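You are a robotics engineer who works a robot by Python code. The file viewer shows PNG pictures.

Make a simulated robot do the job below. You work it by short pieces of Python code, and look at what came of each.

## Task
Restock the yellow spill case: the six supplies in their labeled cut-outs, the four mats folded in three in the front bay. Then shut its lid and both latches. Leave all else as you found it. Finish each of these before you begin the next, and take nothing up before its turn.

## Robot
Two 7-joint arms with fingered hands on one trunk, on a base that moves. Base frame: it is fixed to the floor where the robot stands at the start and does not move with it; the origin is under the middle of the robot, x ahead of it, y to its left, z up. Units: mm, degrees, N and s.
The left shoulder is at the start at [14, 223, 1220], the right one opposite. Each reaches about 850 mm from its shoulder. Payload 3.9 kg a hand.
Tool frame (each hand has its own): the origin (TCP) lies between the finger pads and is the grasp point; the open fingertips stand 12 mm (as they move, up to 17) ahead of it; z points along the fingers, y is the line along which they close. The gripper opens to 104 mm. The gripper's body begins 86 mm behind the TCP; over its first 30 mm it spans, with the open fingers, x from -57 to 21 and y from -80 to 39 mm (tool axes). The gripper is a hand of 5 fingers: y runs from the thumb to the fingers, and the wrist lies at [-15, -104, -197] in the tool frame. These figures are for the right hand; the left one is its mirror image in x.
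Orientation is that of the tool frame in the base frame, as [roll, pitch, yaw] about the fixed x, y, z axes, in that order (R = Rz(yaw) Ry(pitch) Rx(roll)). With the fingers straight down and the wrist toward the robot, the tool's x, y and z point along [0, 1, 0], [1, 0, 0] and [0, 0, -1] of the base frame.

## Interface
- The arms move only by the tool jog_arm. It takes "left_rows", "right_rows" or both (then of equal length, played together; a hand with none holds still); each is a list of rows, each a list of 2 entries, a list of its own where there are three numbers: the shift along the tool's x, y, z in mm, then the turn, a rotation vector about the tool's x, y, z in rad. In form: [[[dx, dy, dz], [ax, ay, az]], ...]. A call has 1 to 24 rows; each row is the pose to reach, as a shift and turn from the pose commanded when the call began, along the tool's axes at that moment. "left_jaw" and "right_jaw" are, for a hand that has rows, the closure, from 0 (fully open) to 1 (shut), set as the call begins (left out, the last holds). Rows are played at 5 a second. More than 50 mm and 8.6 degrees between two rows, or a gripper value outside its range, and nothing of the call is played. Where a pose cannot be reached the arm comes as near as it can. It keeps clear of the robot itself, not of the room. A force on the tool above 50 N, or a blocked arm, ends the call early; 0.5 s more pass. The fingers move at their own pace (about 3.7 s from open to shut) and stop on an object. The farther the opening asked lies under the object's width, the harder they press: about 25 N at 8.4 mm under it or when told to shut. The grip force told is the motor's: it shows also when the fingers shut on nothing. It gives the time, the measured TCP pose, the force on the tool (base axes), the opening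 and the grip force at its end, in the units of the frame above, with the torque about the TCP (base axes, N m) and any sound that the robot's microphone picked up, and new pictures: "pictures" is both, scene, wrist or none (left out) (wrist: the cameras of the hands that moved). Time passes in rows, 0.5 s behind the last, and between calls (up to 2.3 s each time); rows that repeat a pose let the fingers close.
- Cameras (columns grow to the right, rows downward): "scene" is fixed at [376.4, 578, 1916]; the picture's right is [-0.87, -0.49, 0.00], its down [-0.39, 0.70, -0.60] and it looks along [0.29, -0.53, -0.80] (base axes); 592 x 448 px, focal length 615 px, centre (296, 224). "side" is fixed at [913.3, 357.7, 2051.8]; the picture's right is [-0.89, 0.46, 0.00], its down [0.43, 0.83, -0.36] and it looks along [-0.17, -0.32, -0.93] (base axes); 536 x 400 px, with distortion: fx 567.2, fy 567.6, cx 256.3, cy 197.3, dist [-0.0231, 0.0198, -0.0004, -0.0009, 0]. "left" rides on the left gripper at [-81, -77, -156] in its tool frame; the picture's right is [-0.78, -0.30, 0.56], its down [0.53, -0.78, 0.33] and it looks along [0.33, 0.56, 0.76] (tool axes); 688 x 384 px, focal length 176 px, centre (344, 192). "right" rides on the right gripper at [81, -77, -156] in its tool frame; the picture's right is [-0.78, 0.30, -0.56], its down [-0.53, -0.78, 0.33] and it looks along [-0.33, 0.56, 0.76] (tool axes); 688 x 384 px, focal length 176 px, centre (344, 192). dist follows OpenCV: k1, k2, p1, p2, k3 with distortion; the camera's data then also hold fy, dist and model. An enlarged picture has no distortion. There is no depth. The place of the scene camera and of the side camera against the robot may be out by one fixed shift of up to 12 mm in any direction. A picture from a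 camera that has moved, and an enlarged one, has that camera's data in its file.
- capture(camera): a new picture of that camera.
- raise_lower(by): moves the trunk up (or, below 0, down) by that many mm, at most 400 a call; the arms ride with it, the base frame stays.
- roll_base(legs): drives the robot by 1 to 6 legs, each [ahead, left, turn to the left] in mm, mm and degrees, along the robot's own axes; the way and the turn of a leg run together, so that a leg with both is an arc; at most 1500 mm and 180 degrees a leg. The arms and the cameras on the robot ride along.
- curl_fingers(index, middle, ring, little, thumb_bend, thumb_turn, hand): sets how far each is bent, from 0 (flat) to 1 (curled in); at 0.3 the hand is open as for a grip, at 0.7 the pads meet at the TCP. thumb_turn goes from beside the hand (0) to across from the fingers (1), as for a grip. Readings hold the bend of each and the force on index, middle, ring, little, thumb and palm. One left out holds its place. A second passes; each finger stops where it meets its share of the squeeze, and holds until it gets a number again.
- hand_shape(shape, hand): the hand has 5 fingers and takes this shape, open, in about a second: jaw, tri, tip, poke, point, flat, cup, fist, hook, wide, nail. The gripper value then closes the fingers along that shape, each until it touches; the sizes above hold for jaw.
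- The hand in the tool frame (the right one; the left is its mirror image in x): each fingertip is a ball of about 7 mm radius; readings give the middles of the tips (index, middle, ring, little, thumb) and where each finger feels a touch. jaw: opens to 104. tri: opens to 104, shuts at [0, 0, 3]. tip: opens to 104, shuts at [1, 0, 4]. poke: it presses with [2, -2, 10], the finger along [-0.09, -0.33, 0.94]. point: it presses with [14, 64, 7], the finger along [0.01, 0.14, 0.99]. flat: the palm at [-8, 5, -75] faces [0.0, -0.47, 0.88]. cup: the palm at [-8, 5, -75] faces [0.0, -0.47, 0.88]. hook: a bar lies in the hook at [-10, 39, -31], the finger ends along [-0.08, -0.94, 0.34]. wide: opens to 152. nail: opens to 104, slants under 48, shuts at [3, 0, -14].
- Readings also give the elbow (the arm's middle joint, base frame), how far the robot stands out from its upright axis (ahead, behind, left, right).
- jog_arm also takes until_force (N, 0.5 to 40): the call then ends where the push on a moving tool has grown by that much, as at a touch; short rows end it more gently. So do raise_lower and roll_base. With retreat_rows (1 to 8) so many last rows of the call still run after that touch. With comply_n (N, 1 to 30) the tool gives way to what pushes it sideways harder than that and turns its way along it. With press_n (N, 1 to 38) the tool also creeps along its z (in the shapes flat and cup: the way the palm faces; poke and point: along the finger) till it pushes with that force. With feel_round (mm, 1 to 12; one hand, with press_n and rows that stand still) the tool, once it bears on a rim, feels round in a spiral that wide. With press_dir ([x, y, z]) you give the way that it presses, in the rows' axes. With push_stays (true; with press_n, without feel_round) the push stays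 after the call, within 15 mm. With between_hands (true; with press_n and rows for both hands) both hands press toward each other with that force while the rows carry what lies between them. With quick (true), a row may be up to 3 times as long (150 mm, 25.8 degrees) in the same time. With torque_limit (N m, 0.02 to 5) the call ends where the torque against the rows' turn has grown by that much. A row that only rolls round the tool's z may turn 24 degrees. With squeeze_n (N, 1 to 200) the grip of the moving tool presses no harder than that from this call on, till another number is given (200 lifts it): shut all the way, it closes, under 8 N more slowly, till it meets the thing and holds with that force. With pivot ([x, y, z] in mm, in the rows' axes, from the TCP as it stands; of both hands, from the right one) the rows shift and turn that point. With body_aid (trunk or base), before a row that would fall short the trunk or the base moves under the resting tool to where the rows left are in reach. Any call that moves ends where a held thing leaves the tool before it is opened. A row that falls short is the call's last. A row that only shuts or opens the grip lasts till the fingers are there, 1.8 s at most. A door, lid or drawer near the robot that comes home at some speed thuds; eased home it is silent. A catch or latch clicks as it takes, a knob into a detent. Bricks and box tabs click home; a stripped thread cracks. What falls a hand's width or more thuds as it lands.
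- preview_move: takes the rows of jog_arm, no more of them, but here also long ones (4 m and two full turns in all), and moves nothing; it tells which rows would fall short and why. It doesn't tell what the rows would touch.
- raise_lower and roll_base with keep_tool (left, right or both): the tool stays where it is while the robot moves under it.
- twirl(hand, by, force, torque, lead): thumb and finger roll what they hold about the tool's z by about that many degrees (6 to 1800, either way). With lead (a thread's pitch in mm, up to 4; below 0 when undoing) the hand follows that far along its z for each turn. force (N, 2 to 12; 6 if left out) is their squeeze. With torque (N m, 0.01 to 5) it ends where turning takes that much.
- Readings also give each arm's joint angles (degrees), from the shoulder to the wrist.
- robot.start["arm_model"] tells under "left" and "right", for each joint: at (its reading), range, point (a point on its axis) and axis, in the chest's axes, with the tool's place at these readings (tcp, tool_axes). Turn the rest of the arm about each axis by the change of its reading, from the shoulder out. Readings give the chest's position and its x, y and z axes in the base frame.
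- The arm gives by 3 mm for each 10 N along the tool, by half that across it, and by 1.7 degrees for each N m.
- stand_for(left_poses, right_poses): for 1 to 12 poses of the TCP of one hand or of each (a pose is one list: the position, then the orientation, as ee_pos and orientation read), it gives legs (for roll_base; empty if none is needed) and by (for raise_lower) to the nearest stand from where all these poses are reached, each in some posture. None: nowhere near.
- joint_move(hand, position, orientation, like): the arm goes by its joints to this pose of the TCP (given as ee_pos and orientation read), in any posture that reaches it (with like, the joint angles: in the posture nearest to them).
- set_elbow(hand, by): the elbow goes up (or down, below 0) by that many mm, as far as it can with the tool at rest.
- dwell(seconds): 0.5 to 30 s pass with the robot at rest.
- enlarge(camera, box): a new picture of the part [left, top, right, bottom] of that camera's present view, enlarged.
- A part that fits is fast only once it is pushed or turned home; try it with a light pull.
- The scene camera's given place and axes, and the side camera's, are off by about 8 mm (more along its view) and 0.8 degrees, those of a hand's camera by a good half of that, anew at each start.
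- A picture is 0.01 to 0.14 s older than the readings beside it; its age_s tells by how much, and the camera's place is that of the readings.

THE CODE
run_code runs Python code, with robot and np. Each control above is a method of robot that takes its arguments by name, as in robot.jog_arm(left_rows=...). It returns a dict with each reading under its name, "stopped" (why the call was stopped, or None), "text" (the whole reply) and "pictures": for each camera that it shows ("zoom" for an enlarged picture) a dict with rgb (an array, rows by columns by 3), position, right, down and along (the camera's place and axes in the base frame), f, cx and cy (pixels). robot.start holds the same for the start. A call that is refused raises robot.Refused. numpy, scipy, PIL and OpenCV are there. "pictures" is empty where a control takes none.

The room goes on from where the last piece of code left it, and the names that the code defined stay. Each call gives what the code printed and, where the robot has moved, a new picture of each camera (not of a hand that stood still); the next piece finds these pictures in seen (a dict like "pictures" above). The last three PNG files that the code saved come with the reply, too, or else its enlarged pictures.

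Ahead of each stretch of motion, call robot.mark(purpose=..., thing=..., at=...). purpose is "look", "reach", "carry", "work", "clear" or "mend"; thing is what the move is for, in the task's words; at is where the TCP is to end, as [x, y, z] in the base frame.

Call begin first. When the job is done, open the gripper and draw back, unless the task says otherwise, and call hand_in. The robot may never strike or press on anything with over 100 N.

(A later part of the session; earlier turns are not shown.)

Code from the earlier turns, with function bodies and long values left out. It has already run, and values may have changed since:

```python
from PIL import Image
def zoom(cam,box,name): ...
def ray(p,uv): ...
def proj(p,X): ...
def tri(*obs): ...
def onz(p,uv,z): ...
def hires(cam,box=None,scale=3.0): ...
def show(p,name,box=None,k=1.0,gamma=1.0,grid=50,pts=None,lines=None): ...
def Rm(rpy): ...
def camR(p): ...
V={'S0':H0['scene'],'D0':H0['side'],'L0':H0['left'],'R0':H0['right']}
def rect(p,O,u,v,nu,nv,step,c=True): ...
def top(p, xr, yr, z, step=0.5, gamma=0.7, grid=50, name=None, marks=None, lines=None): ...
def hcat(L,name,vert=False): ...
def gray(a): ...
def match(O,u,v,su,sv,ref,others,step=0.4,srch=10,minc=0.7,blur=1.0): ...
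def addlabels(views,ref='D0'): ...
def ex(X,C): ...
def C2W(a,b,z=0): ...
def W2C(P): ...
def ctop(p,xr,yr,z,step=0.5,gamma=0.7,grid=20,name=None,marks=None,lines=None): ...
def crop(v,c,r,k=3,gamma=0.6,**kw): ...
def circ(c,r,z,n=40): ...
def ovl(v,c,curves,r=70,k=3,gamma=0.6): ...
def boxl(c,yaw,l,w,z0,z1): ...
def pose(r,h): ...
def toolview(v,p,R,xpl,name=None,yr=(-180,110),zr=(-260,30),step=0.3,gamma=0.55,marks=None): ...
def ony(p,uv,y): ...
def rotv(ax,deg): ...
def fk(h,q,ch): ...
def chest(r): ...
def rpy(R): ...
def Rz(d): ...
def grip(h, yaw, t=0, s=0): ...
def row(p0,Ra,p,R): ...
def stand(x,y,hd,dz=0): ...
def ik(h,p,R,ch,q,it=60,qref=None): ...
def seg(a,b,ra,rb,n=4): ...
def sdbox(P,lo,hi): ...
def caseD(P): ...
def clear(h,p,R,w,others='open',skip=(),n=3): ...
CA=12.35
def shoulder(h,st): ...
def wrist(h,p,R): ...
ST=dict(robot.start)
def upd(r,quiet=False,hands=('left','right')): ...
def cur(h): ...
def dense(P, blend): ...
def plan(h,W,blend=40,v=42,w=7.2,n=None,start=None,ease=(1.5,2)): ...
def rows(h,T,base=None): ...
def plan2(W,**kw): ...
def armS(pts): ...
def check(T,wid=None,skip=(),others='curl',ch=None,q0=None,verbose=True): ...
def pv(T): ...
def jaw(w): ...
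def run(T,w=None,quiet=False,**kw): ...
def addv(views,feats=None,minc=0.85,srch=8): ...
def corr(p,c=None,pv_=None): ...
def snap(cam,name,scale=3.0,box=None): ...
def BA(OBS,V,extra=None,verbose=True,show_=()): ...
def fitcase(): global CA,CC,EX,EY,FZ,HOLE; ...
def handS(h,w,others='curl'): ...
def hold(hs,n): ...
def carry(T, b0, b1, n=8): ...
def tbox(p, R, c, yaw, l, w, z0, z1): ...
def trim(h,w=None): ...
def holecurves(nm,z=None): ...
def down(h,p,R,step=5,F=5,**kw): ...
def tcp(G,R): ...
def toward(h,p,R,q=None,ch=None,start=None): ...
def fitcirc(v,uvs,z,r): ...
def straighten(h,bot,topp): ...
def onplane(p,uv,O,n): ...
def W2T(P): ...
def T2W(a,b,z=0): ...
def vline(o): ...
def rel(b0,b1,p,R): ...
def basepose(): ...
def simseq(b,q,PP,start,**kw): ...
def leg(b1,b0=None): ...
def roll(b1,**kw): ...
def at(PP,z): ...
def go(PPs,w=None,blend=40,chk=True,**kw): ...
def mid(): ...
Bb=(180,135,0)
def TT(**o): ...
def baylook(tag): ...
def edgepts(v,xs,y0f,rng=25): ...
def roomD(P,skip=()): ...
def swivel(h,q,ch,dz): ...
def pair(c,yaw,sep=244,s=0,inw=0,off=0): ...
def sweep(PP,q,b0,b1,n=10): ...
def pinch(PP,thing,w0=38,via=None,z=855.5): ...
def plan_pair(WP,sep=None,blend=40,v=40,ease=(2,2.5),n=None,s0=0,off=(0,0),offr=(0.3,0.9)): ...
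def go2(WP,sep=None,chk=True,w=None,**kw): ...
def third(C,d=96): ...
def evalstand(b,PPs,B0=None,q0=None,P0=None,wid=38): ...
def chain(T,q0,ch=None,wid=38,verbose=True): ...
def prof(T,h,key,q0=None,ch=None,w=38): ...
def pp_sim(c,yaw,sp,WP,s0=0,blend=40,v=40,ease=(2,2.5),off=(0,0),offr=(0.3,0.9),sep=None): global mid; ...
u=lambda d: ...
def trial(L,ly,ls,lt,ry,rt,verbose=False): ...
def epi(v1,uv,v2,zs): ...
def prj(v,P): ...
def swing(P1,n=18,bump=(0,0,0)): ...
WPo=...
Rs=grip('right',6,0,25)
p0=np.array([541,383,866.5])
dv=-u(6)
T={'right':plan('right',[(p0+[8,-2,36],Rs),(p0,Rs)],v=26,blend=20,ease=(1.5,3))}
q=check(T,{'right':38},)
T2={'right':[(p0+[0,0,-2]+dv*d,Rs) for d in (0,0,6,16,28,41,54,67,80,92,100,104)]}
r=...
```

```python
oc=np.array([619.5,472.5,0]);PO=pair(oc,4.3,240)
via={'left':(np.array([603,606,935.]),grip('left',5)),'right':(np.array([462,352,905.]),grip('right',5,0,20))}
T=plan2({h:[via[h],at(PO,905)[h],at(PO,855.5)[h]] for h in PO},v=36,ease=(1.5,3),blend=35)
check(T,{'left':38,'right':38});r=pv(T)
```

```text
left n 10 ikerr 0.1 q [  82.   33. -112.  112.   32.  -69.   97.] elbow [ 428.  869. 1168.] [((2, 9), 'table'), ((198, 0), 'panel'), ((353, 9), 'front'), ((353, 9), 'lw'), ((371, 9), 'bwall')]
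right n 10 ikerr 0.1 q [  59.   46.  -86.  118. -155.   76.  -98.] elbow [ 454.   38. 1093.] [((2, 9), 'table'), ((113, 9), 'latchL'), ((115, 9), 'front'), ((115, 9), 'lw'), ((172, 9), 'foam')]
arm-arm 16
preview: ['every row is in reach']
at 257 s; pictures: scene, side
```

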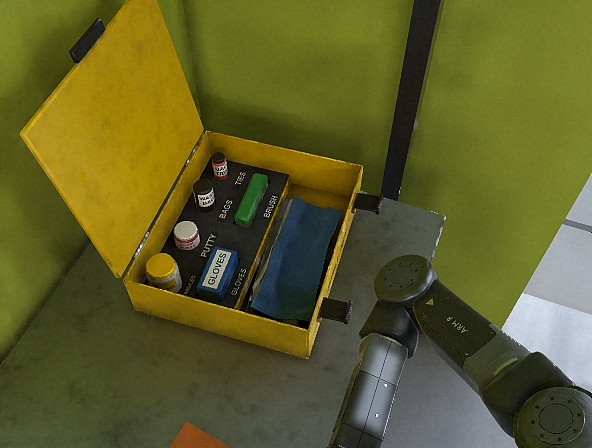

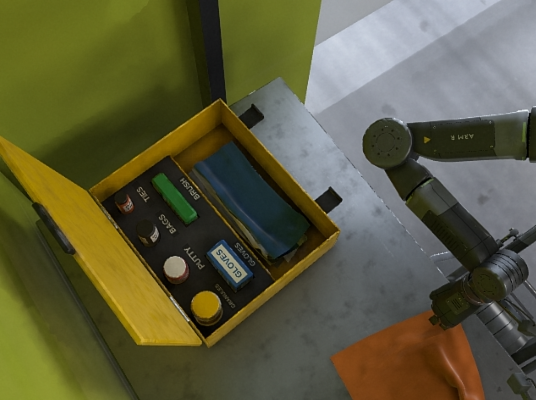

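```python
r=pinch(PO,'orange mat',w0=38,via=[via])
print(ST['left_fingertips'],ST['right_fingertips'])
snap('left','Lo10');snap('right','Ro10')
hcat([show(V['Lo10'],None,[850,0,2064,1152],0.7,gamma=0.65),show(V['Ro10'],None,[0,0,1214,1152],0.7,gamma=0.65)],'a')
```

```text
left n 10 ikerr 0.1 q [  82.   33. -112.  112.   32.  -69.   97.] elbow [ 428.  869. 1168.] [((2, 9), 'table'), ((198, 0), 'panel'), ((353, 9), 'front'), ((353, 9), 'lw'), ((371, 9), 'bwall')]
right n 10 ikerr 0.1 q [  59.   46.  -86.  118. -155.   76.  -98.] elbow [ 454.   38. 1093.] [((2, 9), 'table'), ((113, 9), 'latchL'), ((115, 9), 'front'), ((115, 9), 'lw'), ((172, 9), 'foam')]
arm-arm 16
preview: ['every row is in reach']
t 259.2 stopped: None
  left [610.2, 592.2, 855.0] [-179.7, 0.0, 94.4] F [0.2, 0.8, -0.9] w 36.7 g 0.0 ff [0.0, 0.1, 0.1, 0.0, 0.1, 0.0] q [82.1, 32.4, -112.2, 112.6, 32.2, -68.6, 97.5] el [429.0, 869.0, 1170.0]
  right [627.6, 353.0, 853.2] [-179.9, -0.2, 94.4] F [0.0, -0.3, 0.6] w 37.1 g 0.1 ff [0.0, 0.0, 0.0, 0.0, 0.1, 0.0] q [58.8, 45.9, -85.8, 118.0, -155.2, 76.1, -97.9] el [453.0, 38.0, 1094.0]
   * left joints allow a turn about the tool's z of : [60.0, -100.0]
   * right joints allow a turn about the tool's z of : [300.0, -50.0]
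t 260.2 stopped: None
  left [611.1, 592.3, 852.8] [179.7, -0.2, 93.8] F [-0.1, 1.1, 2.9] w 37.1 g 0.0 ff [0.0, 0.0, 0.1, 0.1, 0.1, 0.1] q [81.7, 32.4, -112.4, 112.3, 31.1, -68.3, 97.3] el [428.0, 868.0, 1168.0]
  right [628.4, 352.9, 852.8] [179.9, 0.2, 94.3] F [0.2, -0.4, 4.3] w 38.5 g 0.1 ff [0.0, 0.0, 0.0, 0.0, 0.0, 0.0] q [58.8, 45.6, -86.0, 117.7, -155.5, 76.4, -98.0] el [454.0, 39.0, 1093.0]
   * left joints allow a turn about the tool's z of : [60.0, -100.0]
   * right joints allow a turn about the tool's z of : [300.0, -50.0]
t 264.2 stopped: None
  left [611.1, 591.5, 853.3] [179.7, -0.3, 93.8] F [0.1, 0.3, 3.9] w 0.0 g 24.7 ff [0.1, 0.0, 0.0, 0.0, 0.0, 0.0] q [81.6, 32.3, -112.2, 112.3, 31.2, -68.5, 97.2] el [429.0, 868.0, 1167.0]
  right [628.6, 352.9, 852.5] [179.9, 0.1, 94.4] F [-0.5, 0.2, 5.2] w 0.0 g 25.2 ff [0.1, 0.1, 0.0, 0.0, 0.0, 0.0] q [58.8, 45.7, -86.0, 117.7, -155.5, 76.2, -98.0] el [454.0, 39.0, 1093.0]
   * left joints allow a turn about the tool's z of : [60.0, -100.0]
   * right joints allow a turn about the tool's z of : [300.0, -50.0]
[[-8.9, 3.4, 4.0], [8.0, 3.7, 4.3], [24.7, -3.6, -65.6], [36.8, -5.2, -70.9], [0.3, -9.3, 4.2]] [[10.3, 0.8, 4.4], [-9.0, 2.2, 3.8], [-24.7, -5.0, -65.1], [-36.8, -6.1, -70.3], [1.2, -8.4, 2.8]]
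at 264 s; pictures: scene, right, left, side, a.png
```

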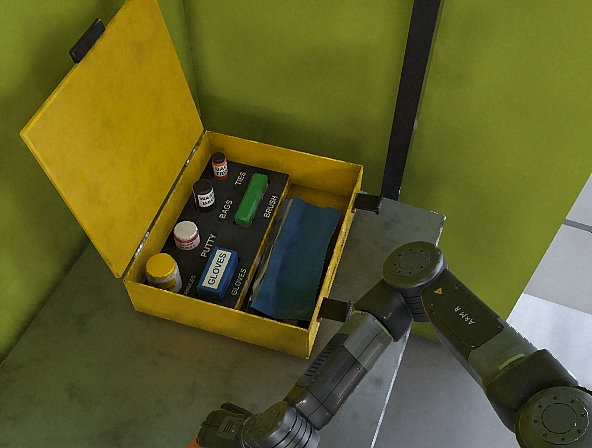

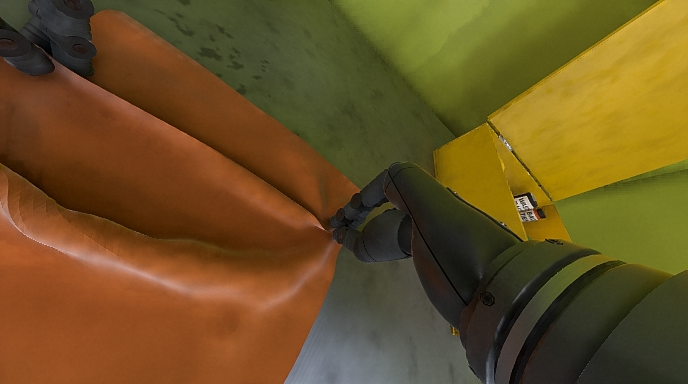

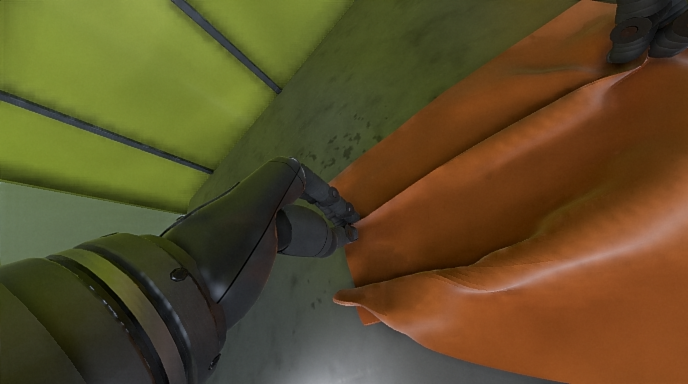

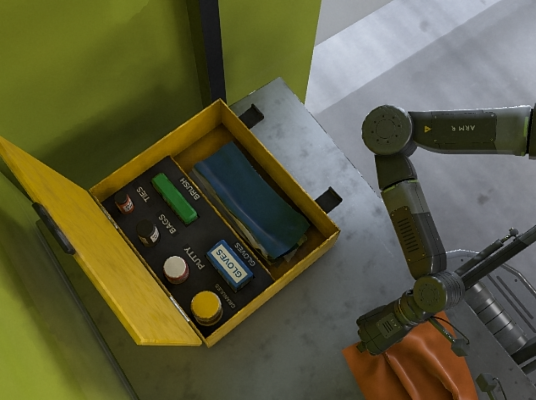

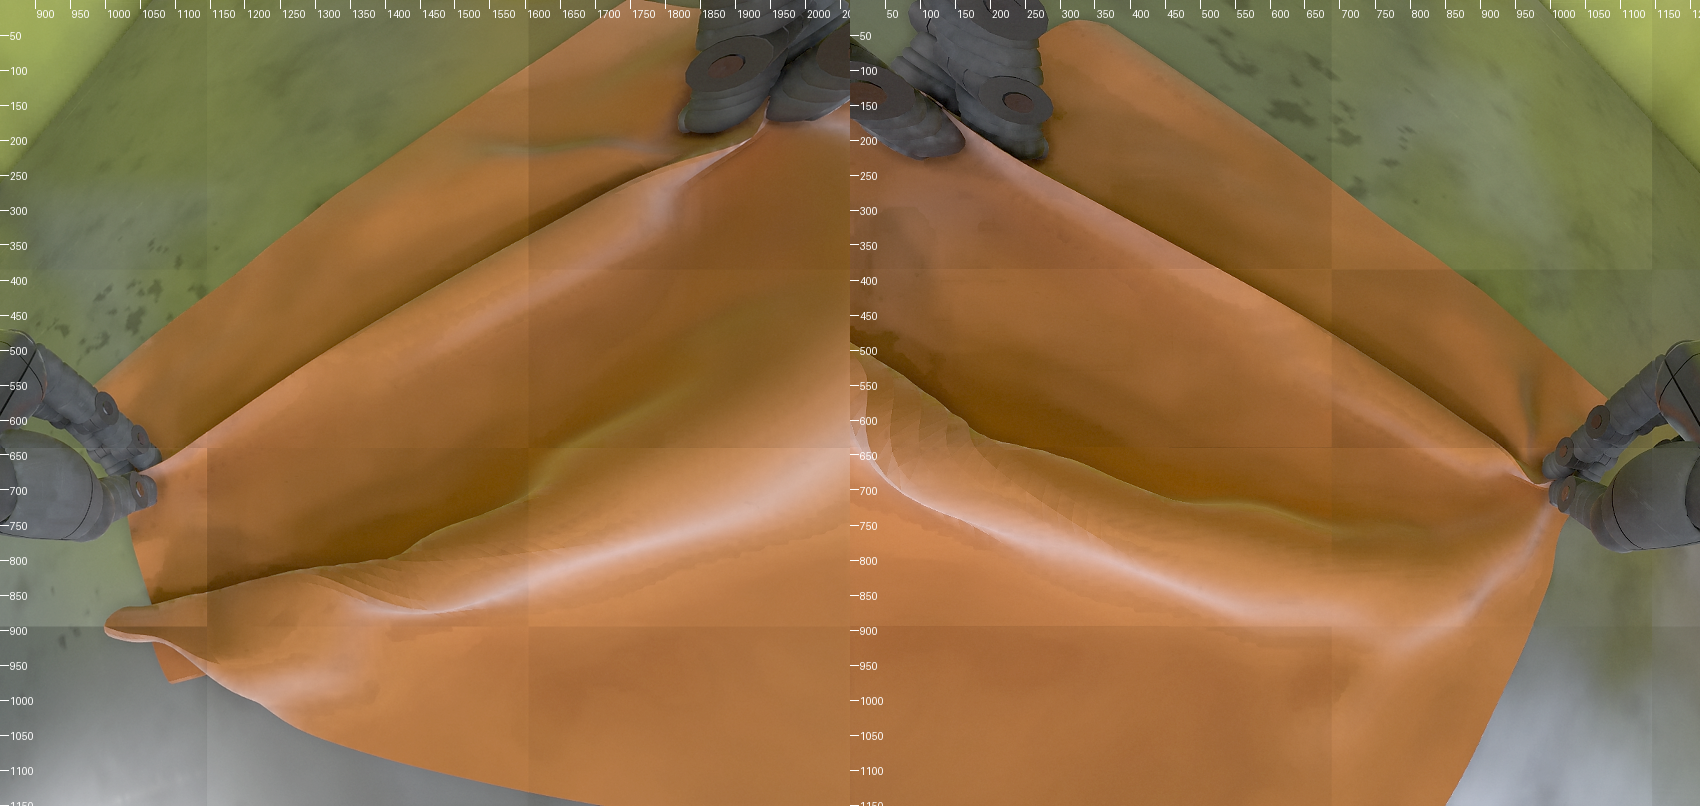

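```python
robot.mark(purpose='carry',thing='orange mat',at=C2W(-30,0,1100).tolist())
B=basepose();c,yaw,sp=mid();pc,_=rel(Bb,B,C2W(-45,0,1178),np.eye(3));yc=CA+B[2]-Bb[2];print(pc,yc,sp)
WP=[(np.r_[c[:2]+[25,2],930],yaw),(np.r_[c[:2]+[110,0],1070],yaw+4),(pc,yc)]
T=plan_pair(WP,242,blend=60,v=36)
q=check(T,{'left':3,'right':3});r=pv(T);sweep({h:T[h][-1] for h in T},q,B,Bb)
if 'every row' in r['text']:
    r=run(T)
    snap('left','Lo11');snap('right','Ro11')
    c,yaw,sp=mid();Rb=Rz(yaw);ims=[]
    for v in ['Lo11','Ro11']:
        im=rect(V[v],c+[0,0,-100]-Rb[:,0]*15,-Rb[:,1],np.array([0,0,-1.]),900,600,0.5);ims.append(Image.fromarray((255*(im/255.)**0.7).astype(np.uint8)))
    hcat(ims,'a')
```

```text
[ 780.   350.8 1178. ] 19.087598421735393 239.24224125350443
left n 14 ikerr 0.0 q [112.   1. -93.  68.  75. -88.  78.] elbow [ 472.  697. 1340.] [((11, 0), 'table'), ((220, 2), 'panel'), ((267, 13), 'bwall'), ((320, 13), 'lid'), ((354, 0), 'lw')]
right n 14 ikerr 0.0 q [  94.   44.  -66.   73. -105.   80. -165.] elbow [ 492.   48. 1244.] [((11, 0), 'table'), ((117, 0), 'latchL'), ((118, 0), 'front'), ((118, 0), 'lw'), ((120, 13), 'lid')]
arm-arm 16
preview: ['every row is in reach']
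 sweep left [(192, 'lid'), (215, 'lw'), (237, 'front')]
 sweep right [(102, 'post'), (115, 'lid'), (123, 'wall')]
t 268.1 stopped: None
  left [741.2, 467.1, 1175.8] [180.0, 0.1, 109.1] F [0.7, -1.7, -1.2] w 0.0 g 24.8 ff [0.1, 0.0, 0.0, 0.0, 0.0, 0.0] q [112.0, 1.9, -92.6, 69.4, 74.1, -88.6, 79.0] el [473.0, 703.0, 1338.0]
  right [820.9, 236.2, 1175.5] [-179.8, -0.3, 108.8] F [-0.6, 2.0, -0.6] w 0.0 g 25.1 ff [0.1, 0.0, 0.0, 0.0, 0.0, 0.0] q [94.0, 44.5, -65.4, 73.9, -105.5, 80.8, -164.7] el [492.1, 48.0, 1242.0]
   * left joints allow a turn about the tool's z of : [110.0, -50.0]
   * right joints allow a turn about the tool's z of : [110.0, 0.0]
at 268 s; pictures: scene, right, left, side, a.png
```

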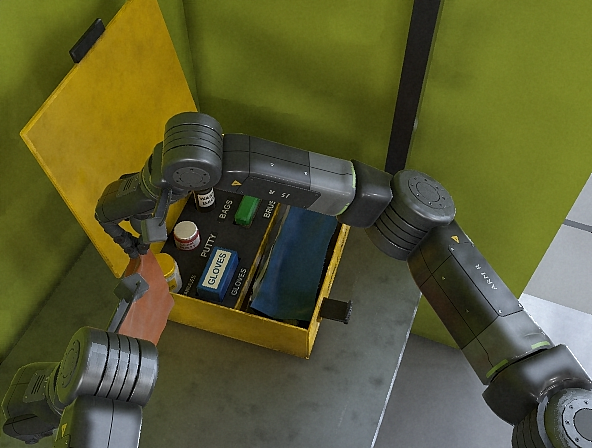

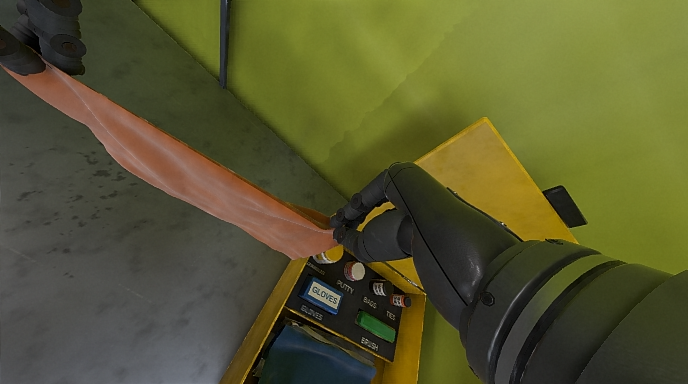

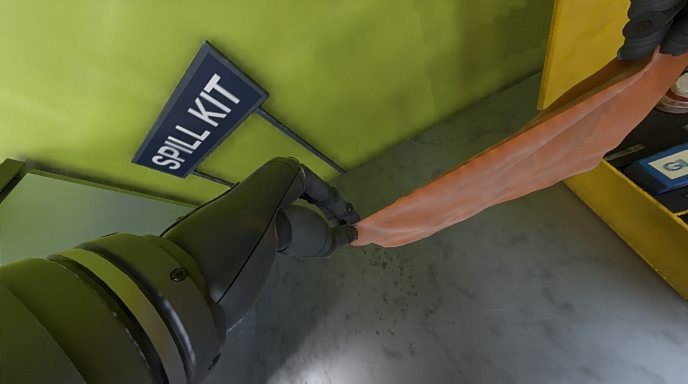

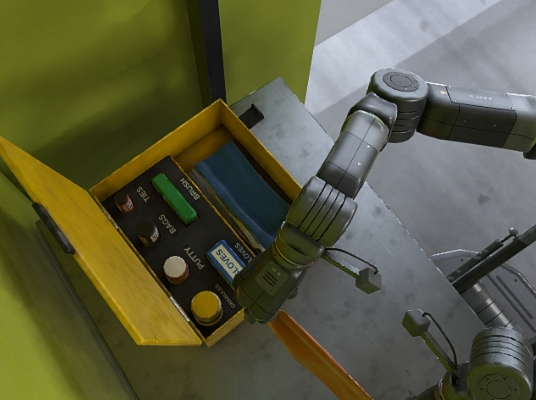

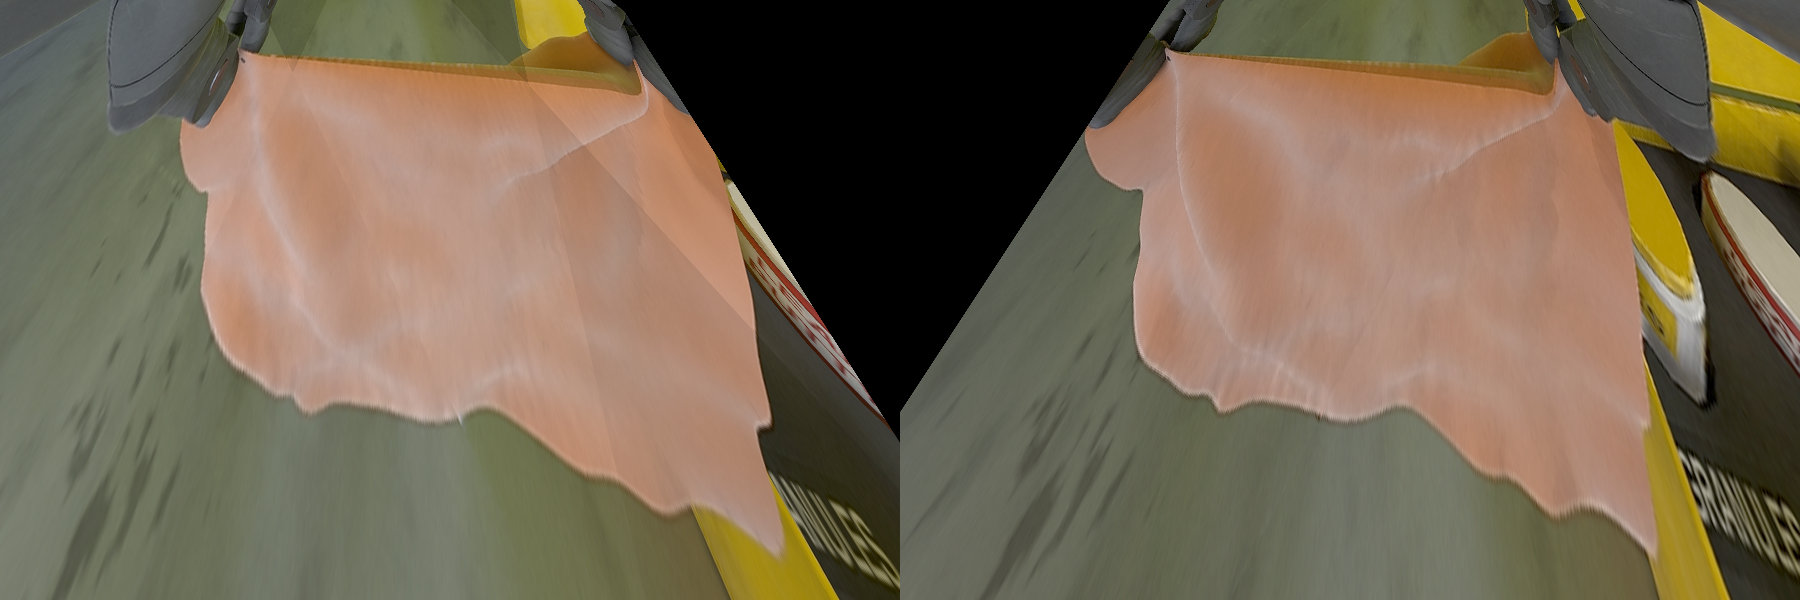

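```python
r=roll(Bb)
c,yaw,sp=mid();print(W2C(c),yaw-CA,sp)
baylook('o12')
```

```text
t 271.3 stopped: None
  left [735.8, 86.7, 1175.8] [180.0, 0.1, 102.3] F [0.7, -0.8, -1.1] w 0.0 g 24.9 ff [0.0, 0.1, 0.1, 0.0, 0.0, 0.1] q [112.0, 1.9, -92.6, 69.5, 74.1, -88.6, 79.0] el [498.0, 353.0, 1338.0]
  right [786.9, -151.7, 1175.7] [-179.7, -0.1, 102.4] F [-0.3, 1.7, 0.1] w 0.0 g 25.1 ff [0.1, 0.0, 0.1, 0.0, 0.0, 0.0] q [94.1, 44.3, -65.4, 73.8, -105.4, 80.9, -165.2] el [438.0, -299.9, 1243.0]
base [179.6 137.4   0. ] [660.0, 340.0, 280.0, 520.0]
[ -45.3    5.8 1175.8] -0.056439738718577104 243.81505285769373
at 272 s; pictures: scene, right, left, side, a.png, b.png
```

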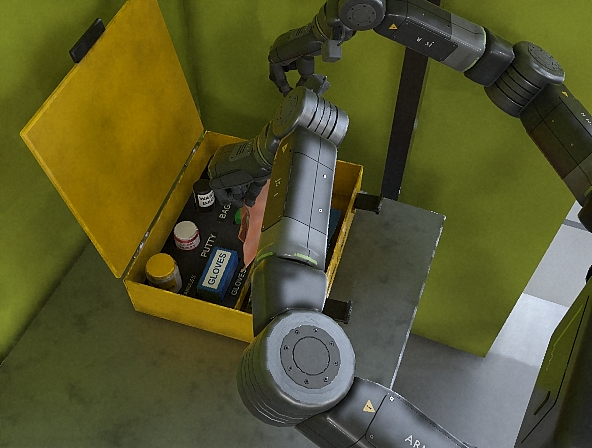

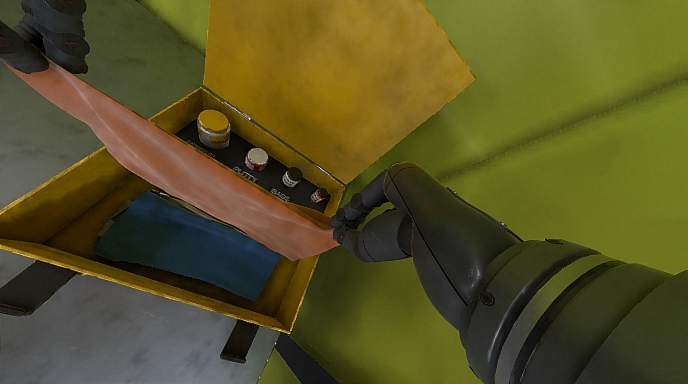

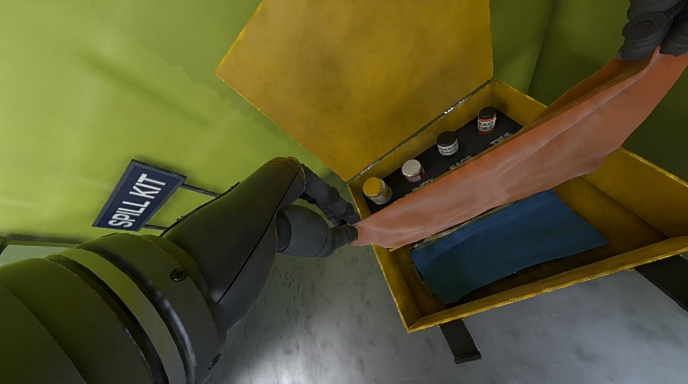

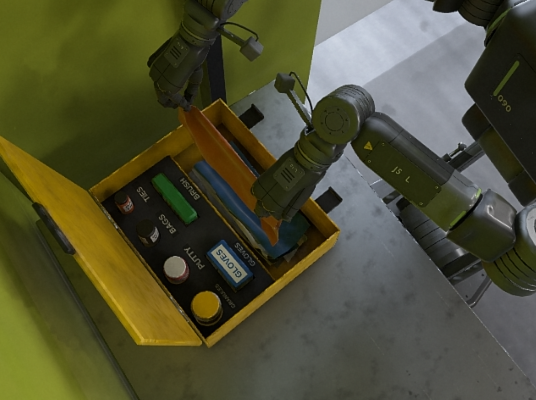

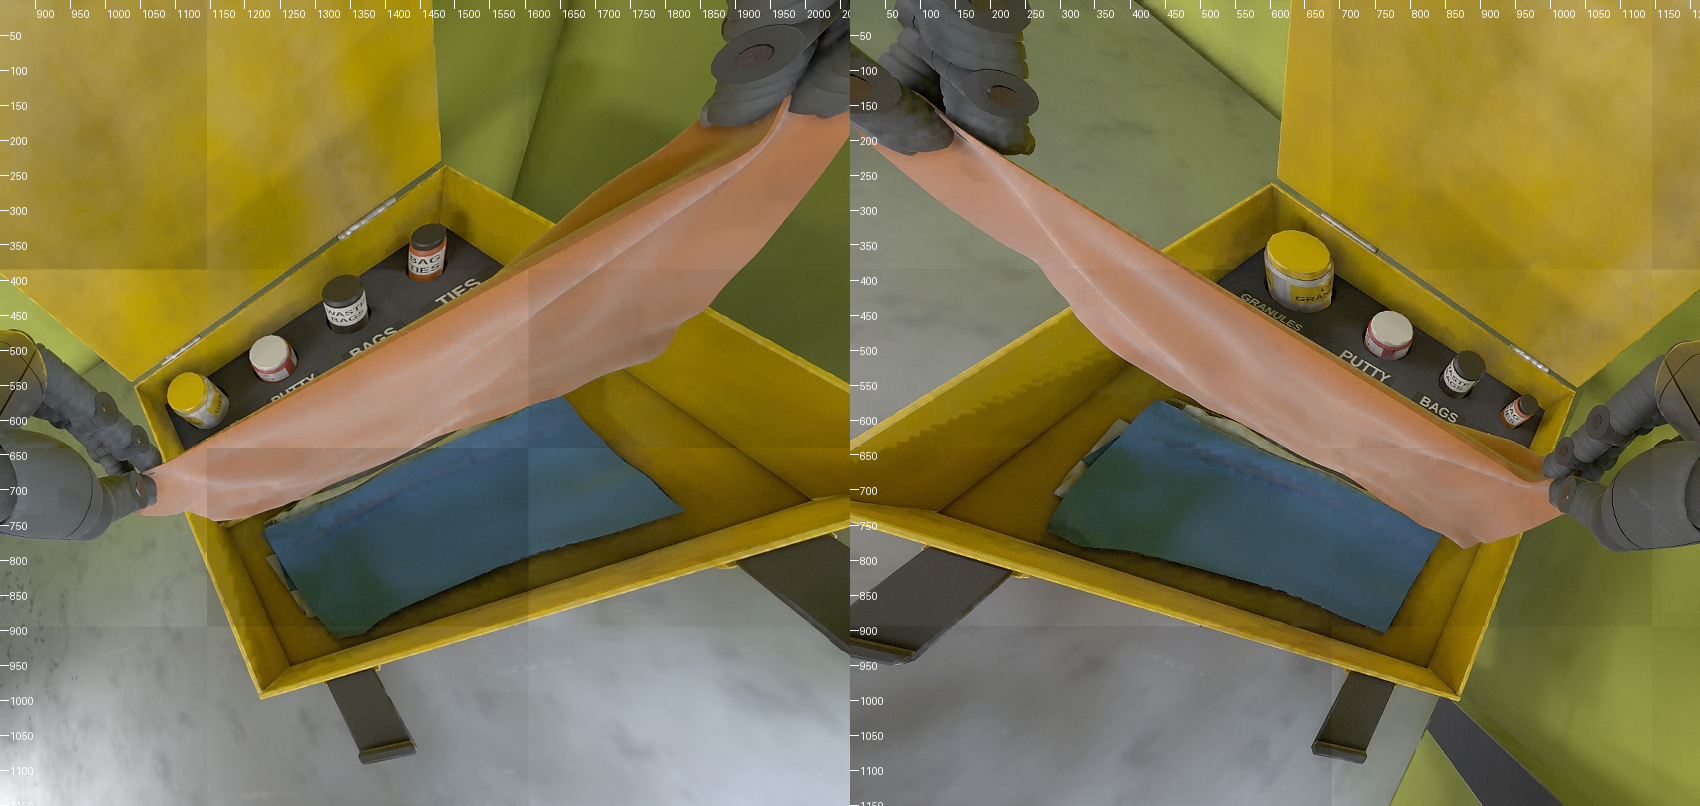

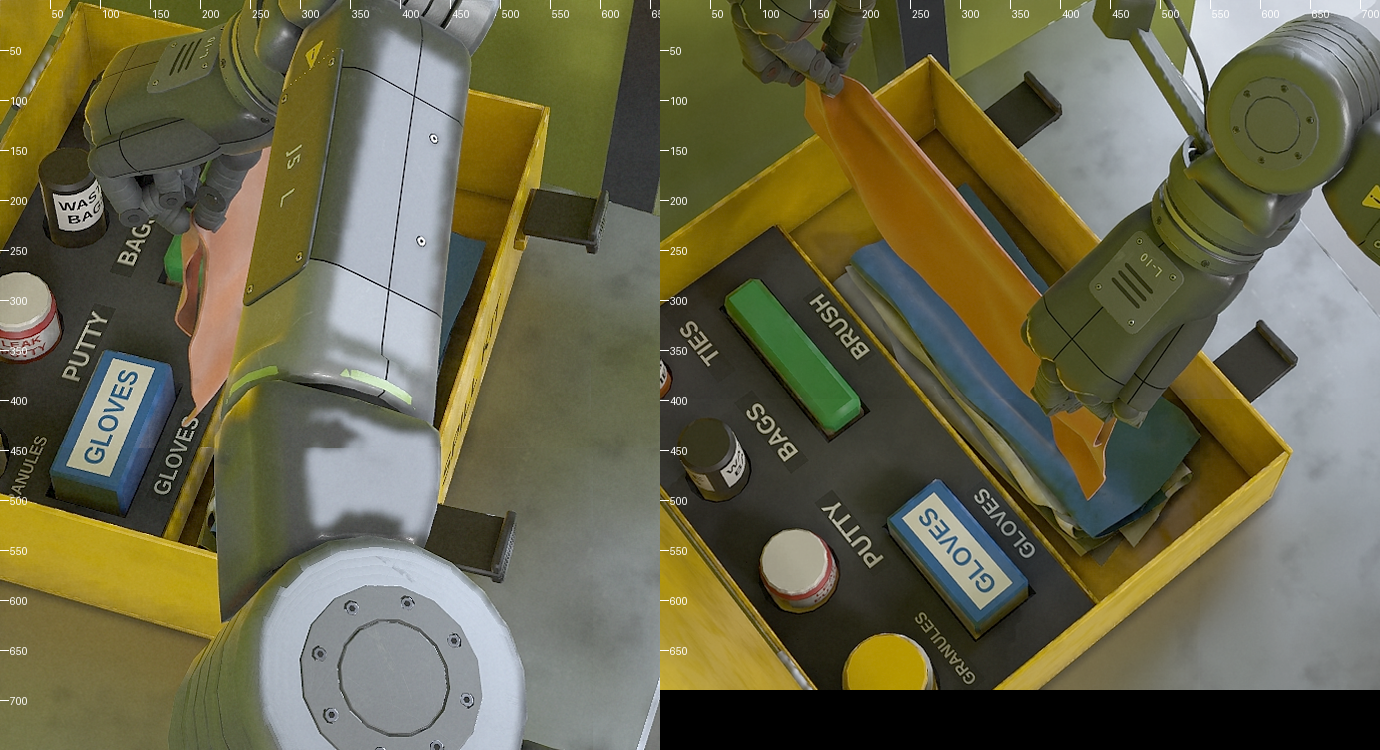

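```python
print('A',TT(So12=(187,425),Do12=(429,499)))
print('B',TT(Lo12=(850+668/.7,350/.7),Ro12=((1465-850)/.7,547/.7)))
print('flapL',TT(So12=(180,330),Do12=(438,446)))
print('flapR',TT(Do12=(146,121),Lo12=(850+700/.7,122/.7)))
print('blue near-right',TT(Lo12=(850+683/.7,510/.7),Ro12=((1385-850)/.7,632/.7)),'far-left',TT(Lo12=(850+263/.7,525/.7),Ro12=((1160-850)/.7,399/.7)))
print('far-right',TT(Ro12=((1440-850)/.7,540/.7),Do12=(193,256)))
hcat([show(V['So12'],None,[120,170,300,450],3,gamma=0.7),show(V['Do12'],None,[120,50,500,520],1.8,gamma=0.7)],'a')
for uv in [(190,200),(230,255),(300,330),(365,395),(400,450)]: print(uv,W2C(onz(corr(V['Do12']),uv,985)).round(0),W2C(onz(corr(V['Do12']),uv,1080)).round(0))
```

```text
A ([739.9, 106.9, 996.0], [-36.9, 146.6, 996.0], [0.8, 0.8])
B ([761.2, -166.8, 1024.8], [-73.8, -125.4, 1024.8], [0.4, 0.4])
flapL ([736.5, 105.5, 1091.9], [-40.5, 146.0, 1091.9], [0.6, 0.6])
flapR ([804.7, -148.5, 1144.3], [-27.4, -116.7, 1144.3], [5.4, 5.4])
blue near-right ([686.8, -189.2, 873.8], [-151.2, -131.6, 873.8], [0.2, 0.2]) far-left ([734.2, 103.3, 882.9], [-43.3, 144.4, 882.9], [1.8, 1.8])
far-right ([787.5, -181.4, 854.0], [-51.1, -145.2, 854.0], [0.9, 0.9])
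(190, 200) [ -49. -126.  985.] [ -28.  -82. 1080.]
(230, 255) [-45. -75. 985.] [ -24.  -35. 1080.]
(300, 330) [-47.  -1. 985.] [ -26.   32. 1080.]
(365, 395) [-52.  63. 985.] [ -30.   90. 1080.]
(400, 450) [-45. 107. 985.] [ -25.  130. 1080.]
at 272 s; pictures: a.png
```

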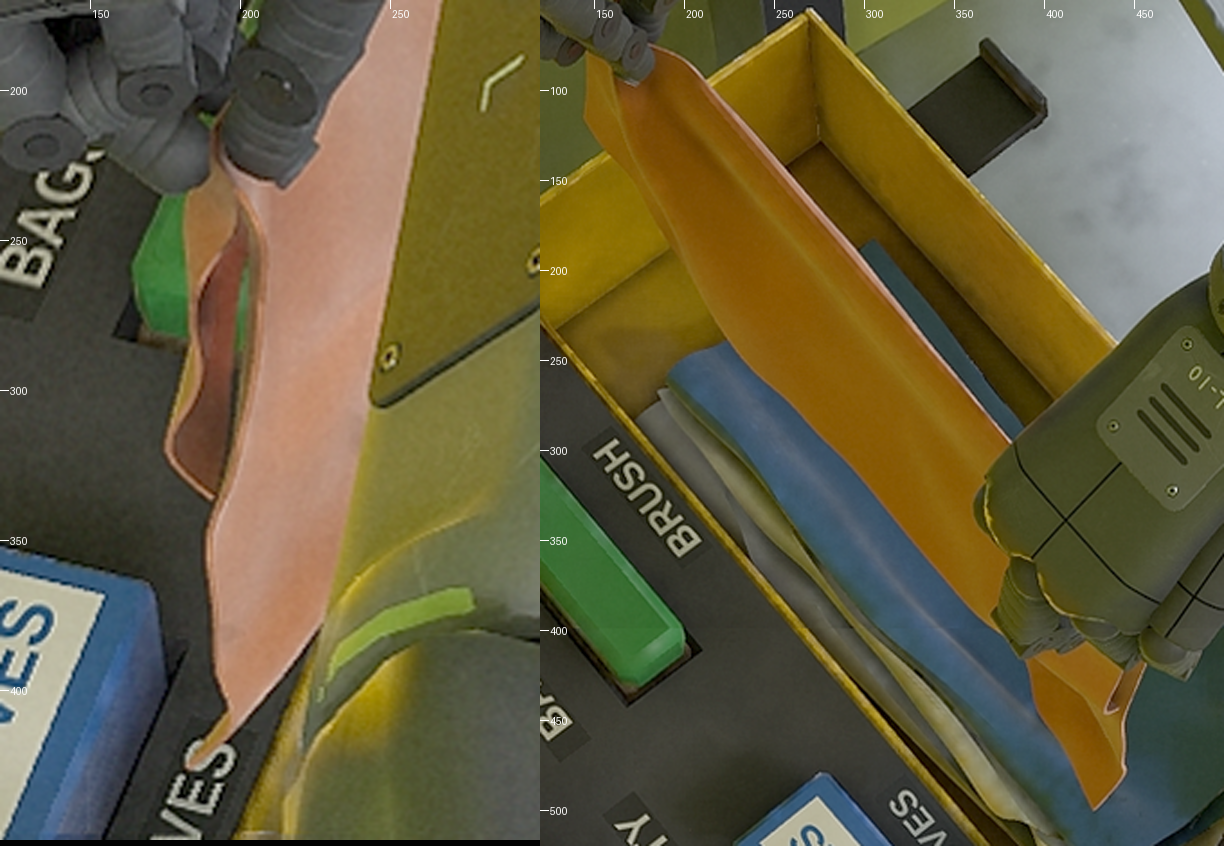

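```python
robot.mark(purpose='work',thing='orange mat',at=C2W(-52,4,900).tolist())
WP=[(C2W(a,b,z),CA,s) for a,b,z,s in [(-33,4,1105,0),(-33,4,1062,0),(-58,4,1050,2),(-96,4,1022,10),(-139,4,981,22)]]
r=go2(WP,242,v=19,blend=15,ease=(1.5,2))
print(W2C(mid()[0]))
baylook('o13')
hcat([ctop(V['Do13'],(-190,10),(-200,200),882,0.45),ctop(V['So13'],(-190,10),(-200,200),882,0.45)],'c')
```

```text
left n 15 ikerr 0.1 q [ 93.   3. -96.  79.  79. -84.  89.] elbow [ 521.  360. 1232.] [((31, 14), 'front'), ((44, 14), 'latchL'), ((58, 14), 'lw'), ((125, 14), 'table'), ((131, 14), 'foam')]
right n 15 ikerr 0.1 q [  78.   52.  -73.   84. -104.   82. -161.] elbow [ 408. -330. 1175.] [((31, 14), 'front'), ((44, 14), 'latchR'), ((62, 14), 'rw'), ((99, 11), 'post'), ((100, 10), 'wall')]
arm-arm 18
preview: ['every row is in reach']
t 275.4 stopped: None
  left [644.7, 63.4, 980.8] [-158.0, 0.2, 102.2] F [0.6, 0.1, -1.0] w 0.0 g 25.2 ff [0.0, 0.0, 0.0, 0.1, 0.0, 0.0] q [92.7, 3.5, -95.7, 78.8, 77.9, -84.1, 88.8] el [520.0, 362.0, 1230.0]
  right [695.8, -172.4, 980.6] [-158.0, 0.0, 102.0] F [0.7, 0.3, -0.4] w 0.0 g 24.8 ff [0.0, 0.0, 0.0, 0.0, 0.0, 0.0] q [77.6, 51.6, -72.8, 84.4, -103.8, 81.6, -160.8] el [406.0, -329.0, 1177.0]
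   * left joints allow a turn about the tool's z of : [130.0, -60.0]
   * right joints allow a turn about the tool's z of : [130.0, 0.0]
[-139.     3.5  980.7]
at 276 s; pictures: scene, right, left, side, a.png, b.png, c.png
```

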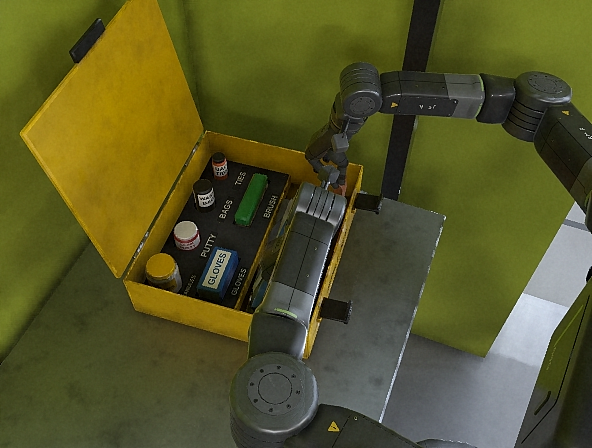

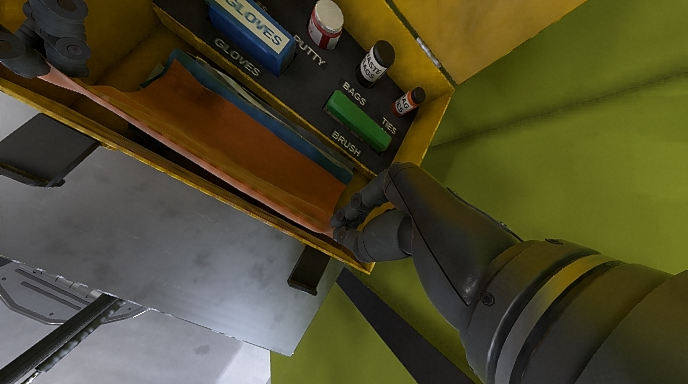

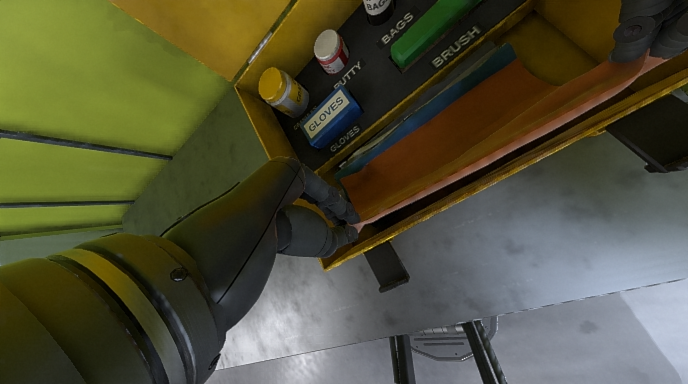

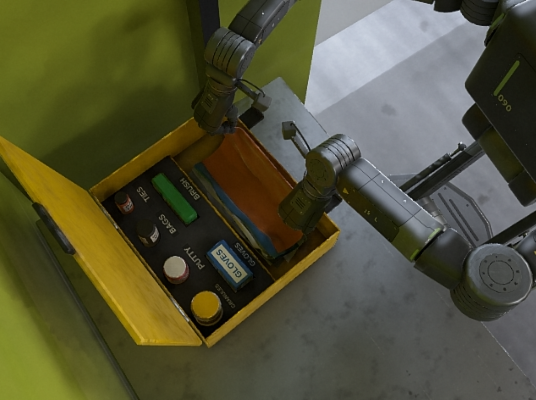

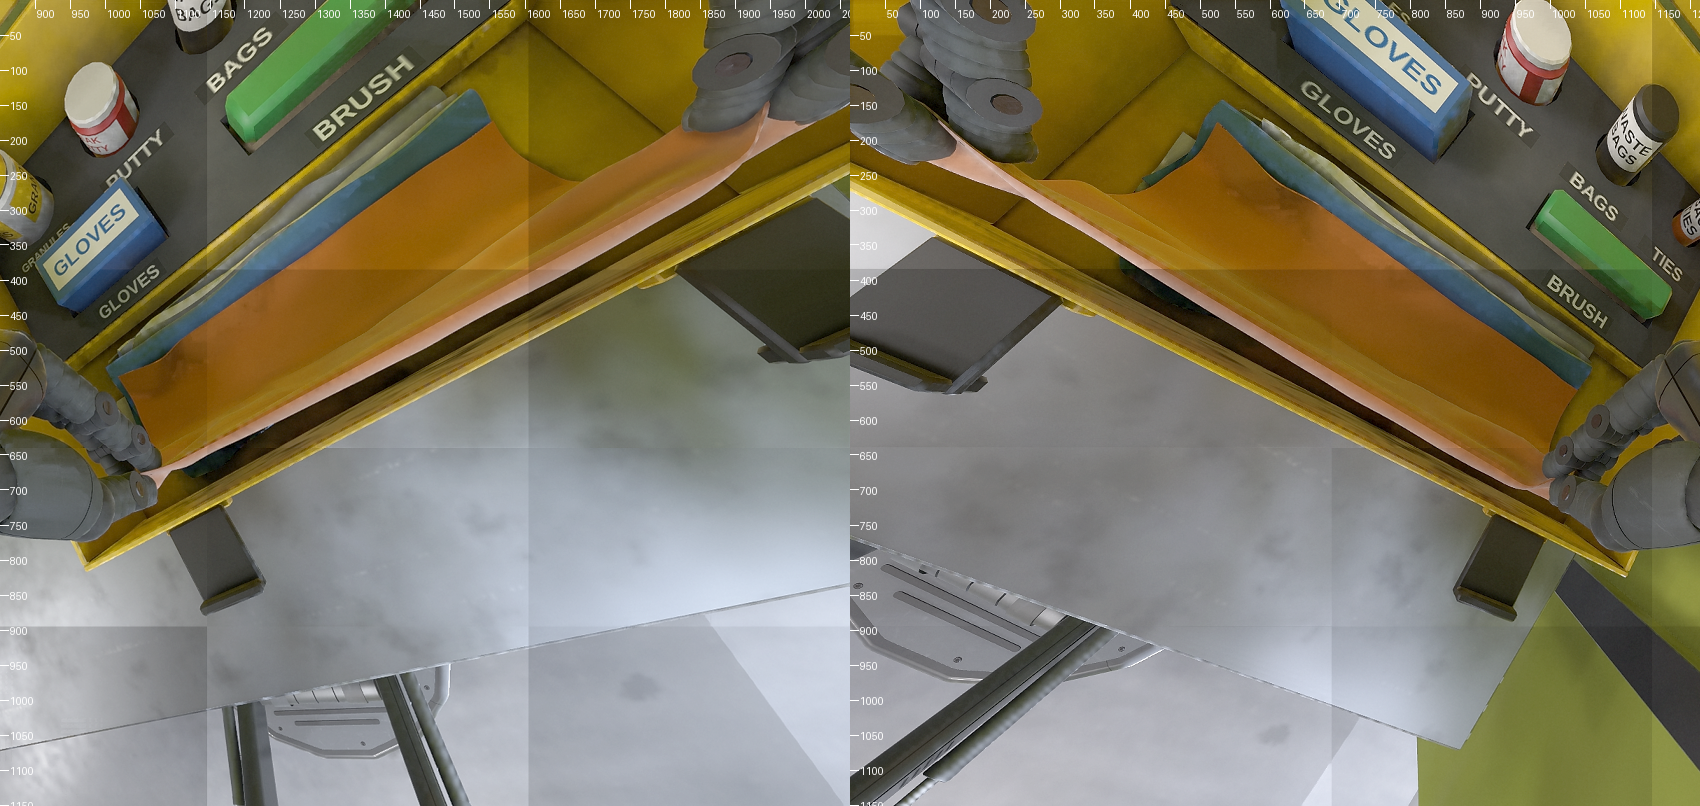

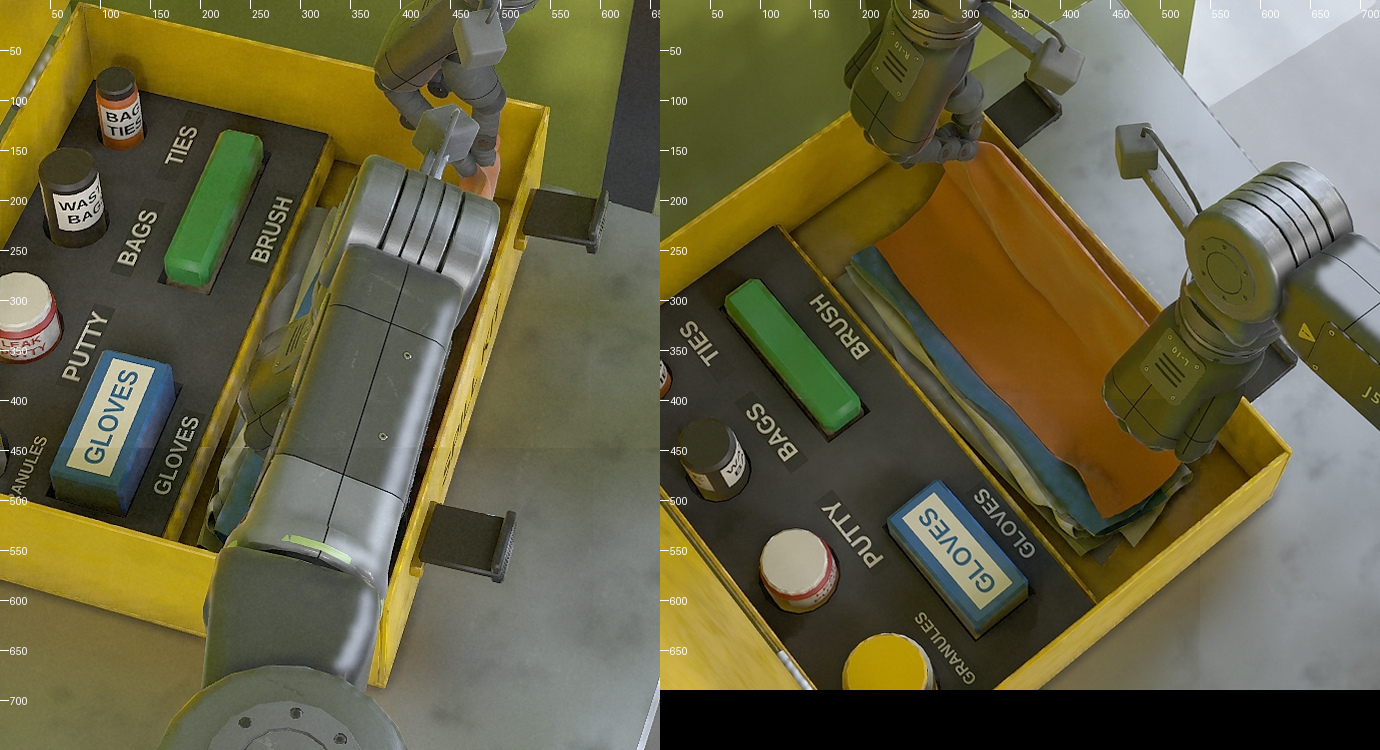

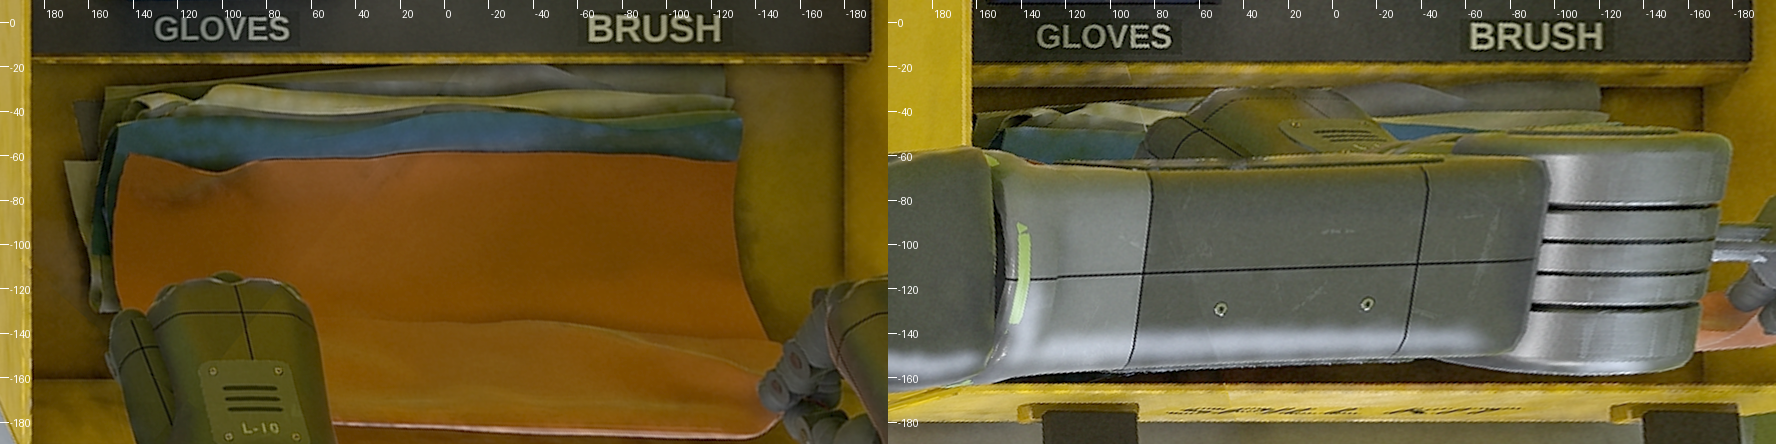

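```python
WP=[(C2W(a,b,z),CA,s) for a,b,z,s in [(-139,4,963,24),(-116,4,950,22),(-88,4,932,12),(-68,4,912,3),(-57,4,899,0)]]
r=go2(WP,v=14,blend=10,ease=(1.5,2),s0=22)
print(W2C(mid()[0]))
baylook('o14')
hcat([ctop(V['Do14'],(-190,10),(-200,200),890,0.45),ctop(V['So14'],(-190,10),(-200,200),890,0.45)],'c')
```

```text
left n 11 ikerr 0.1 q [  87.    0. -109.   74.   53.  -72.   99.] elbow [ 520.  343. 1195.] [((23, 1), 'front'), ((23, 8), 'lw'), ((26, 10), 'foam'), ((33, 1), 'latchL'), ((34, 10), 'gloves')]
right n 11 ikerr 0.1 q [  66.   49.  -73.   79. -119.   50. -158.] elbow [ 404. -320. 1128.] [((23, 1), 'front'), ((26, 10), 'foam'), ((31, 8), 'rw'), ((33, 1), 'latchR'), ((43, 10), 'brush')]
arm-arm 17
preview: ['every row is in reach']
t 278.5 stopped: None
  left [724.6, 81.4, 899.1] [179.9, -0.2, 102.2] F [0.7, -0.4, -0.6] w 0.0 g 24.8 ff [0.1, 0.0, 0.1, 0.1, 0.0, 0.0] q [87.5, 0.4, -108.5, 74.2, 52.8, -73.0, 98.6] el [519.0, 345.0, 1194.0]
  right [775.3, -154.6, 899.7] [179.9, -0.1, 102.5] F [-0.3, 0.9, 0.0] w 0.0 g 24.7 ff [0.1, 0.1, 0.1, 0.1, 0.0, 0.1] q [65.8, 49.2, -72.4, 80.1, -118.5, 50.3, -158.3] el [402.0, -319.0, 1128.0]
   * left joints allow a turn about the tool's z of : [60.0, -50.0]
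   * right joints allow a turn about the tool's z of : [130.0, 0.0]
[-57.3   4.2 899.4]
at 279 s; pictures: scene, right, left, side, a.png, b.png, c.png
```

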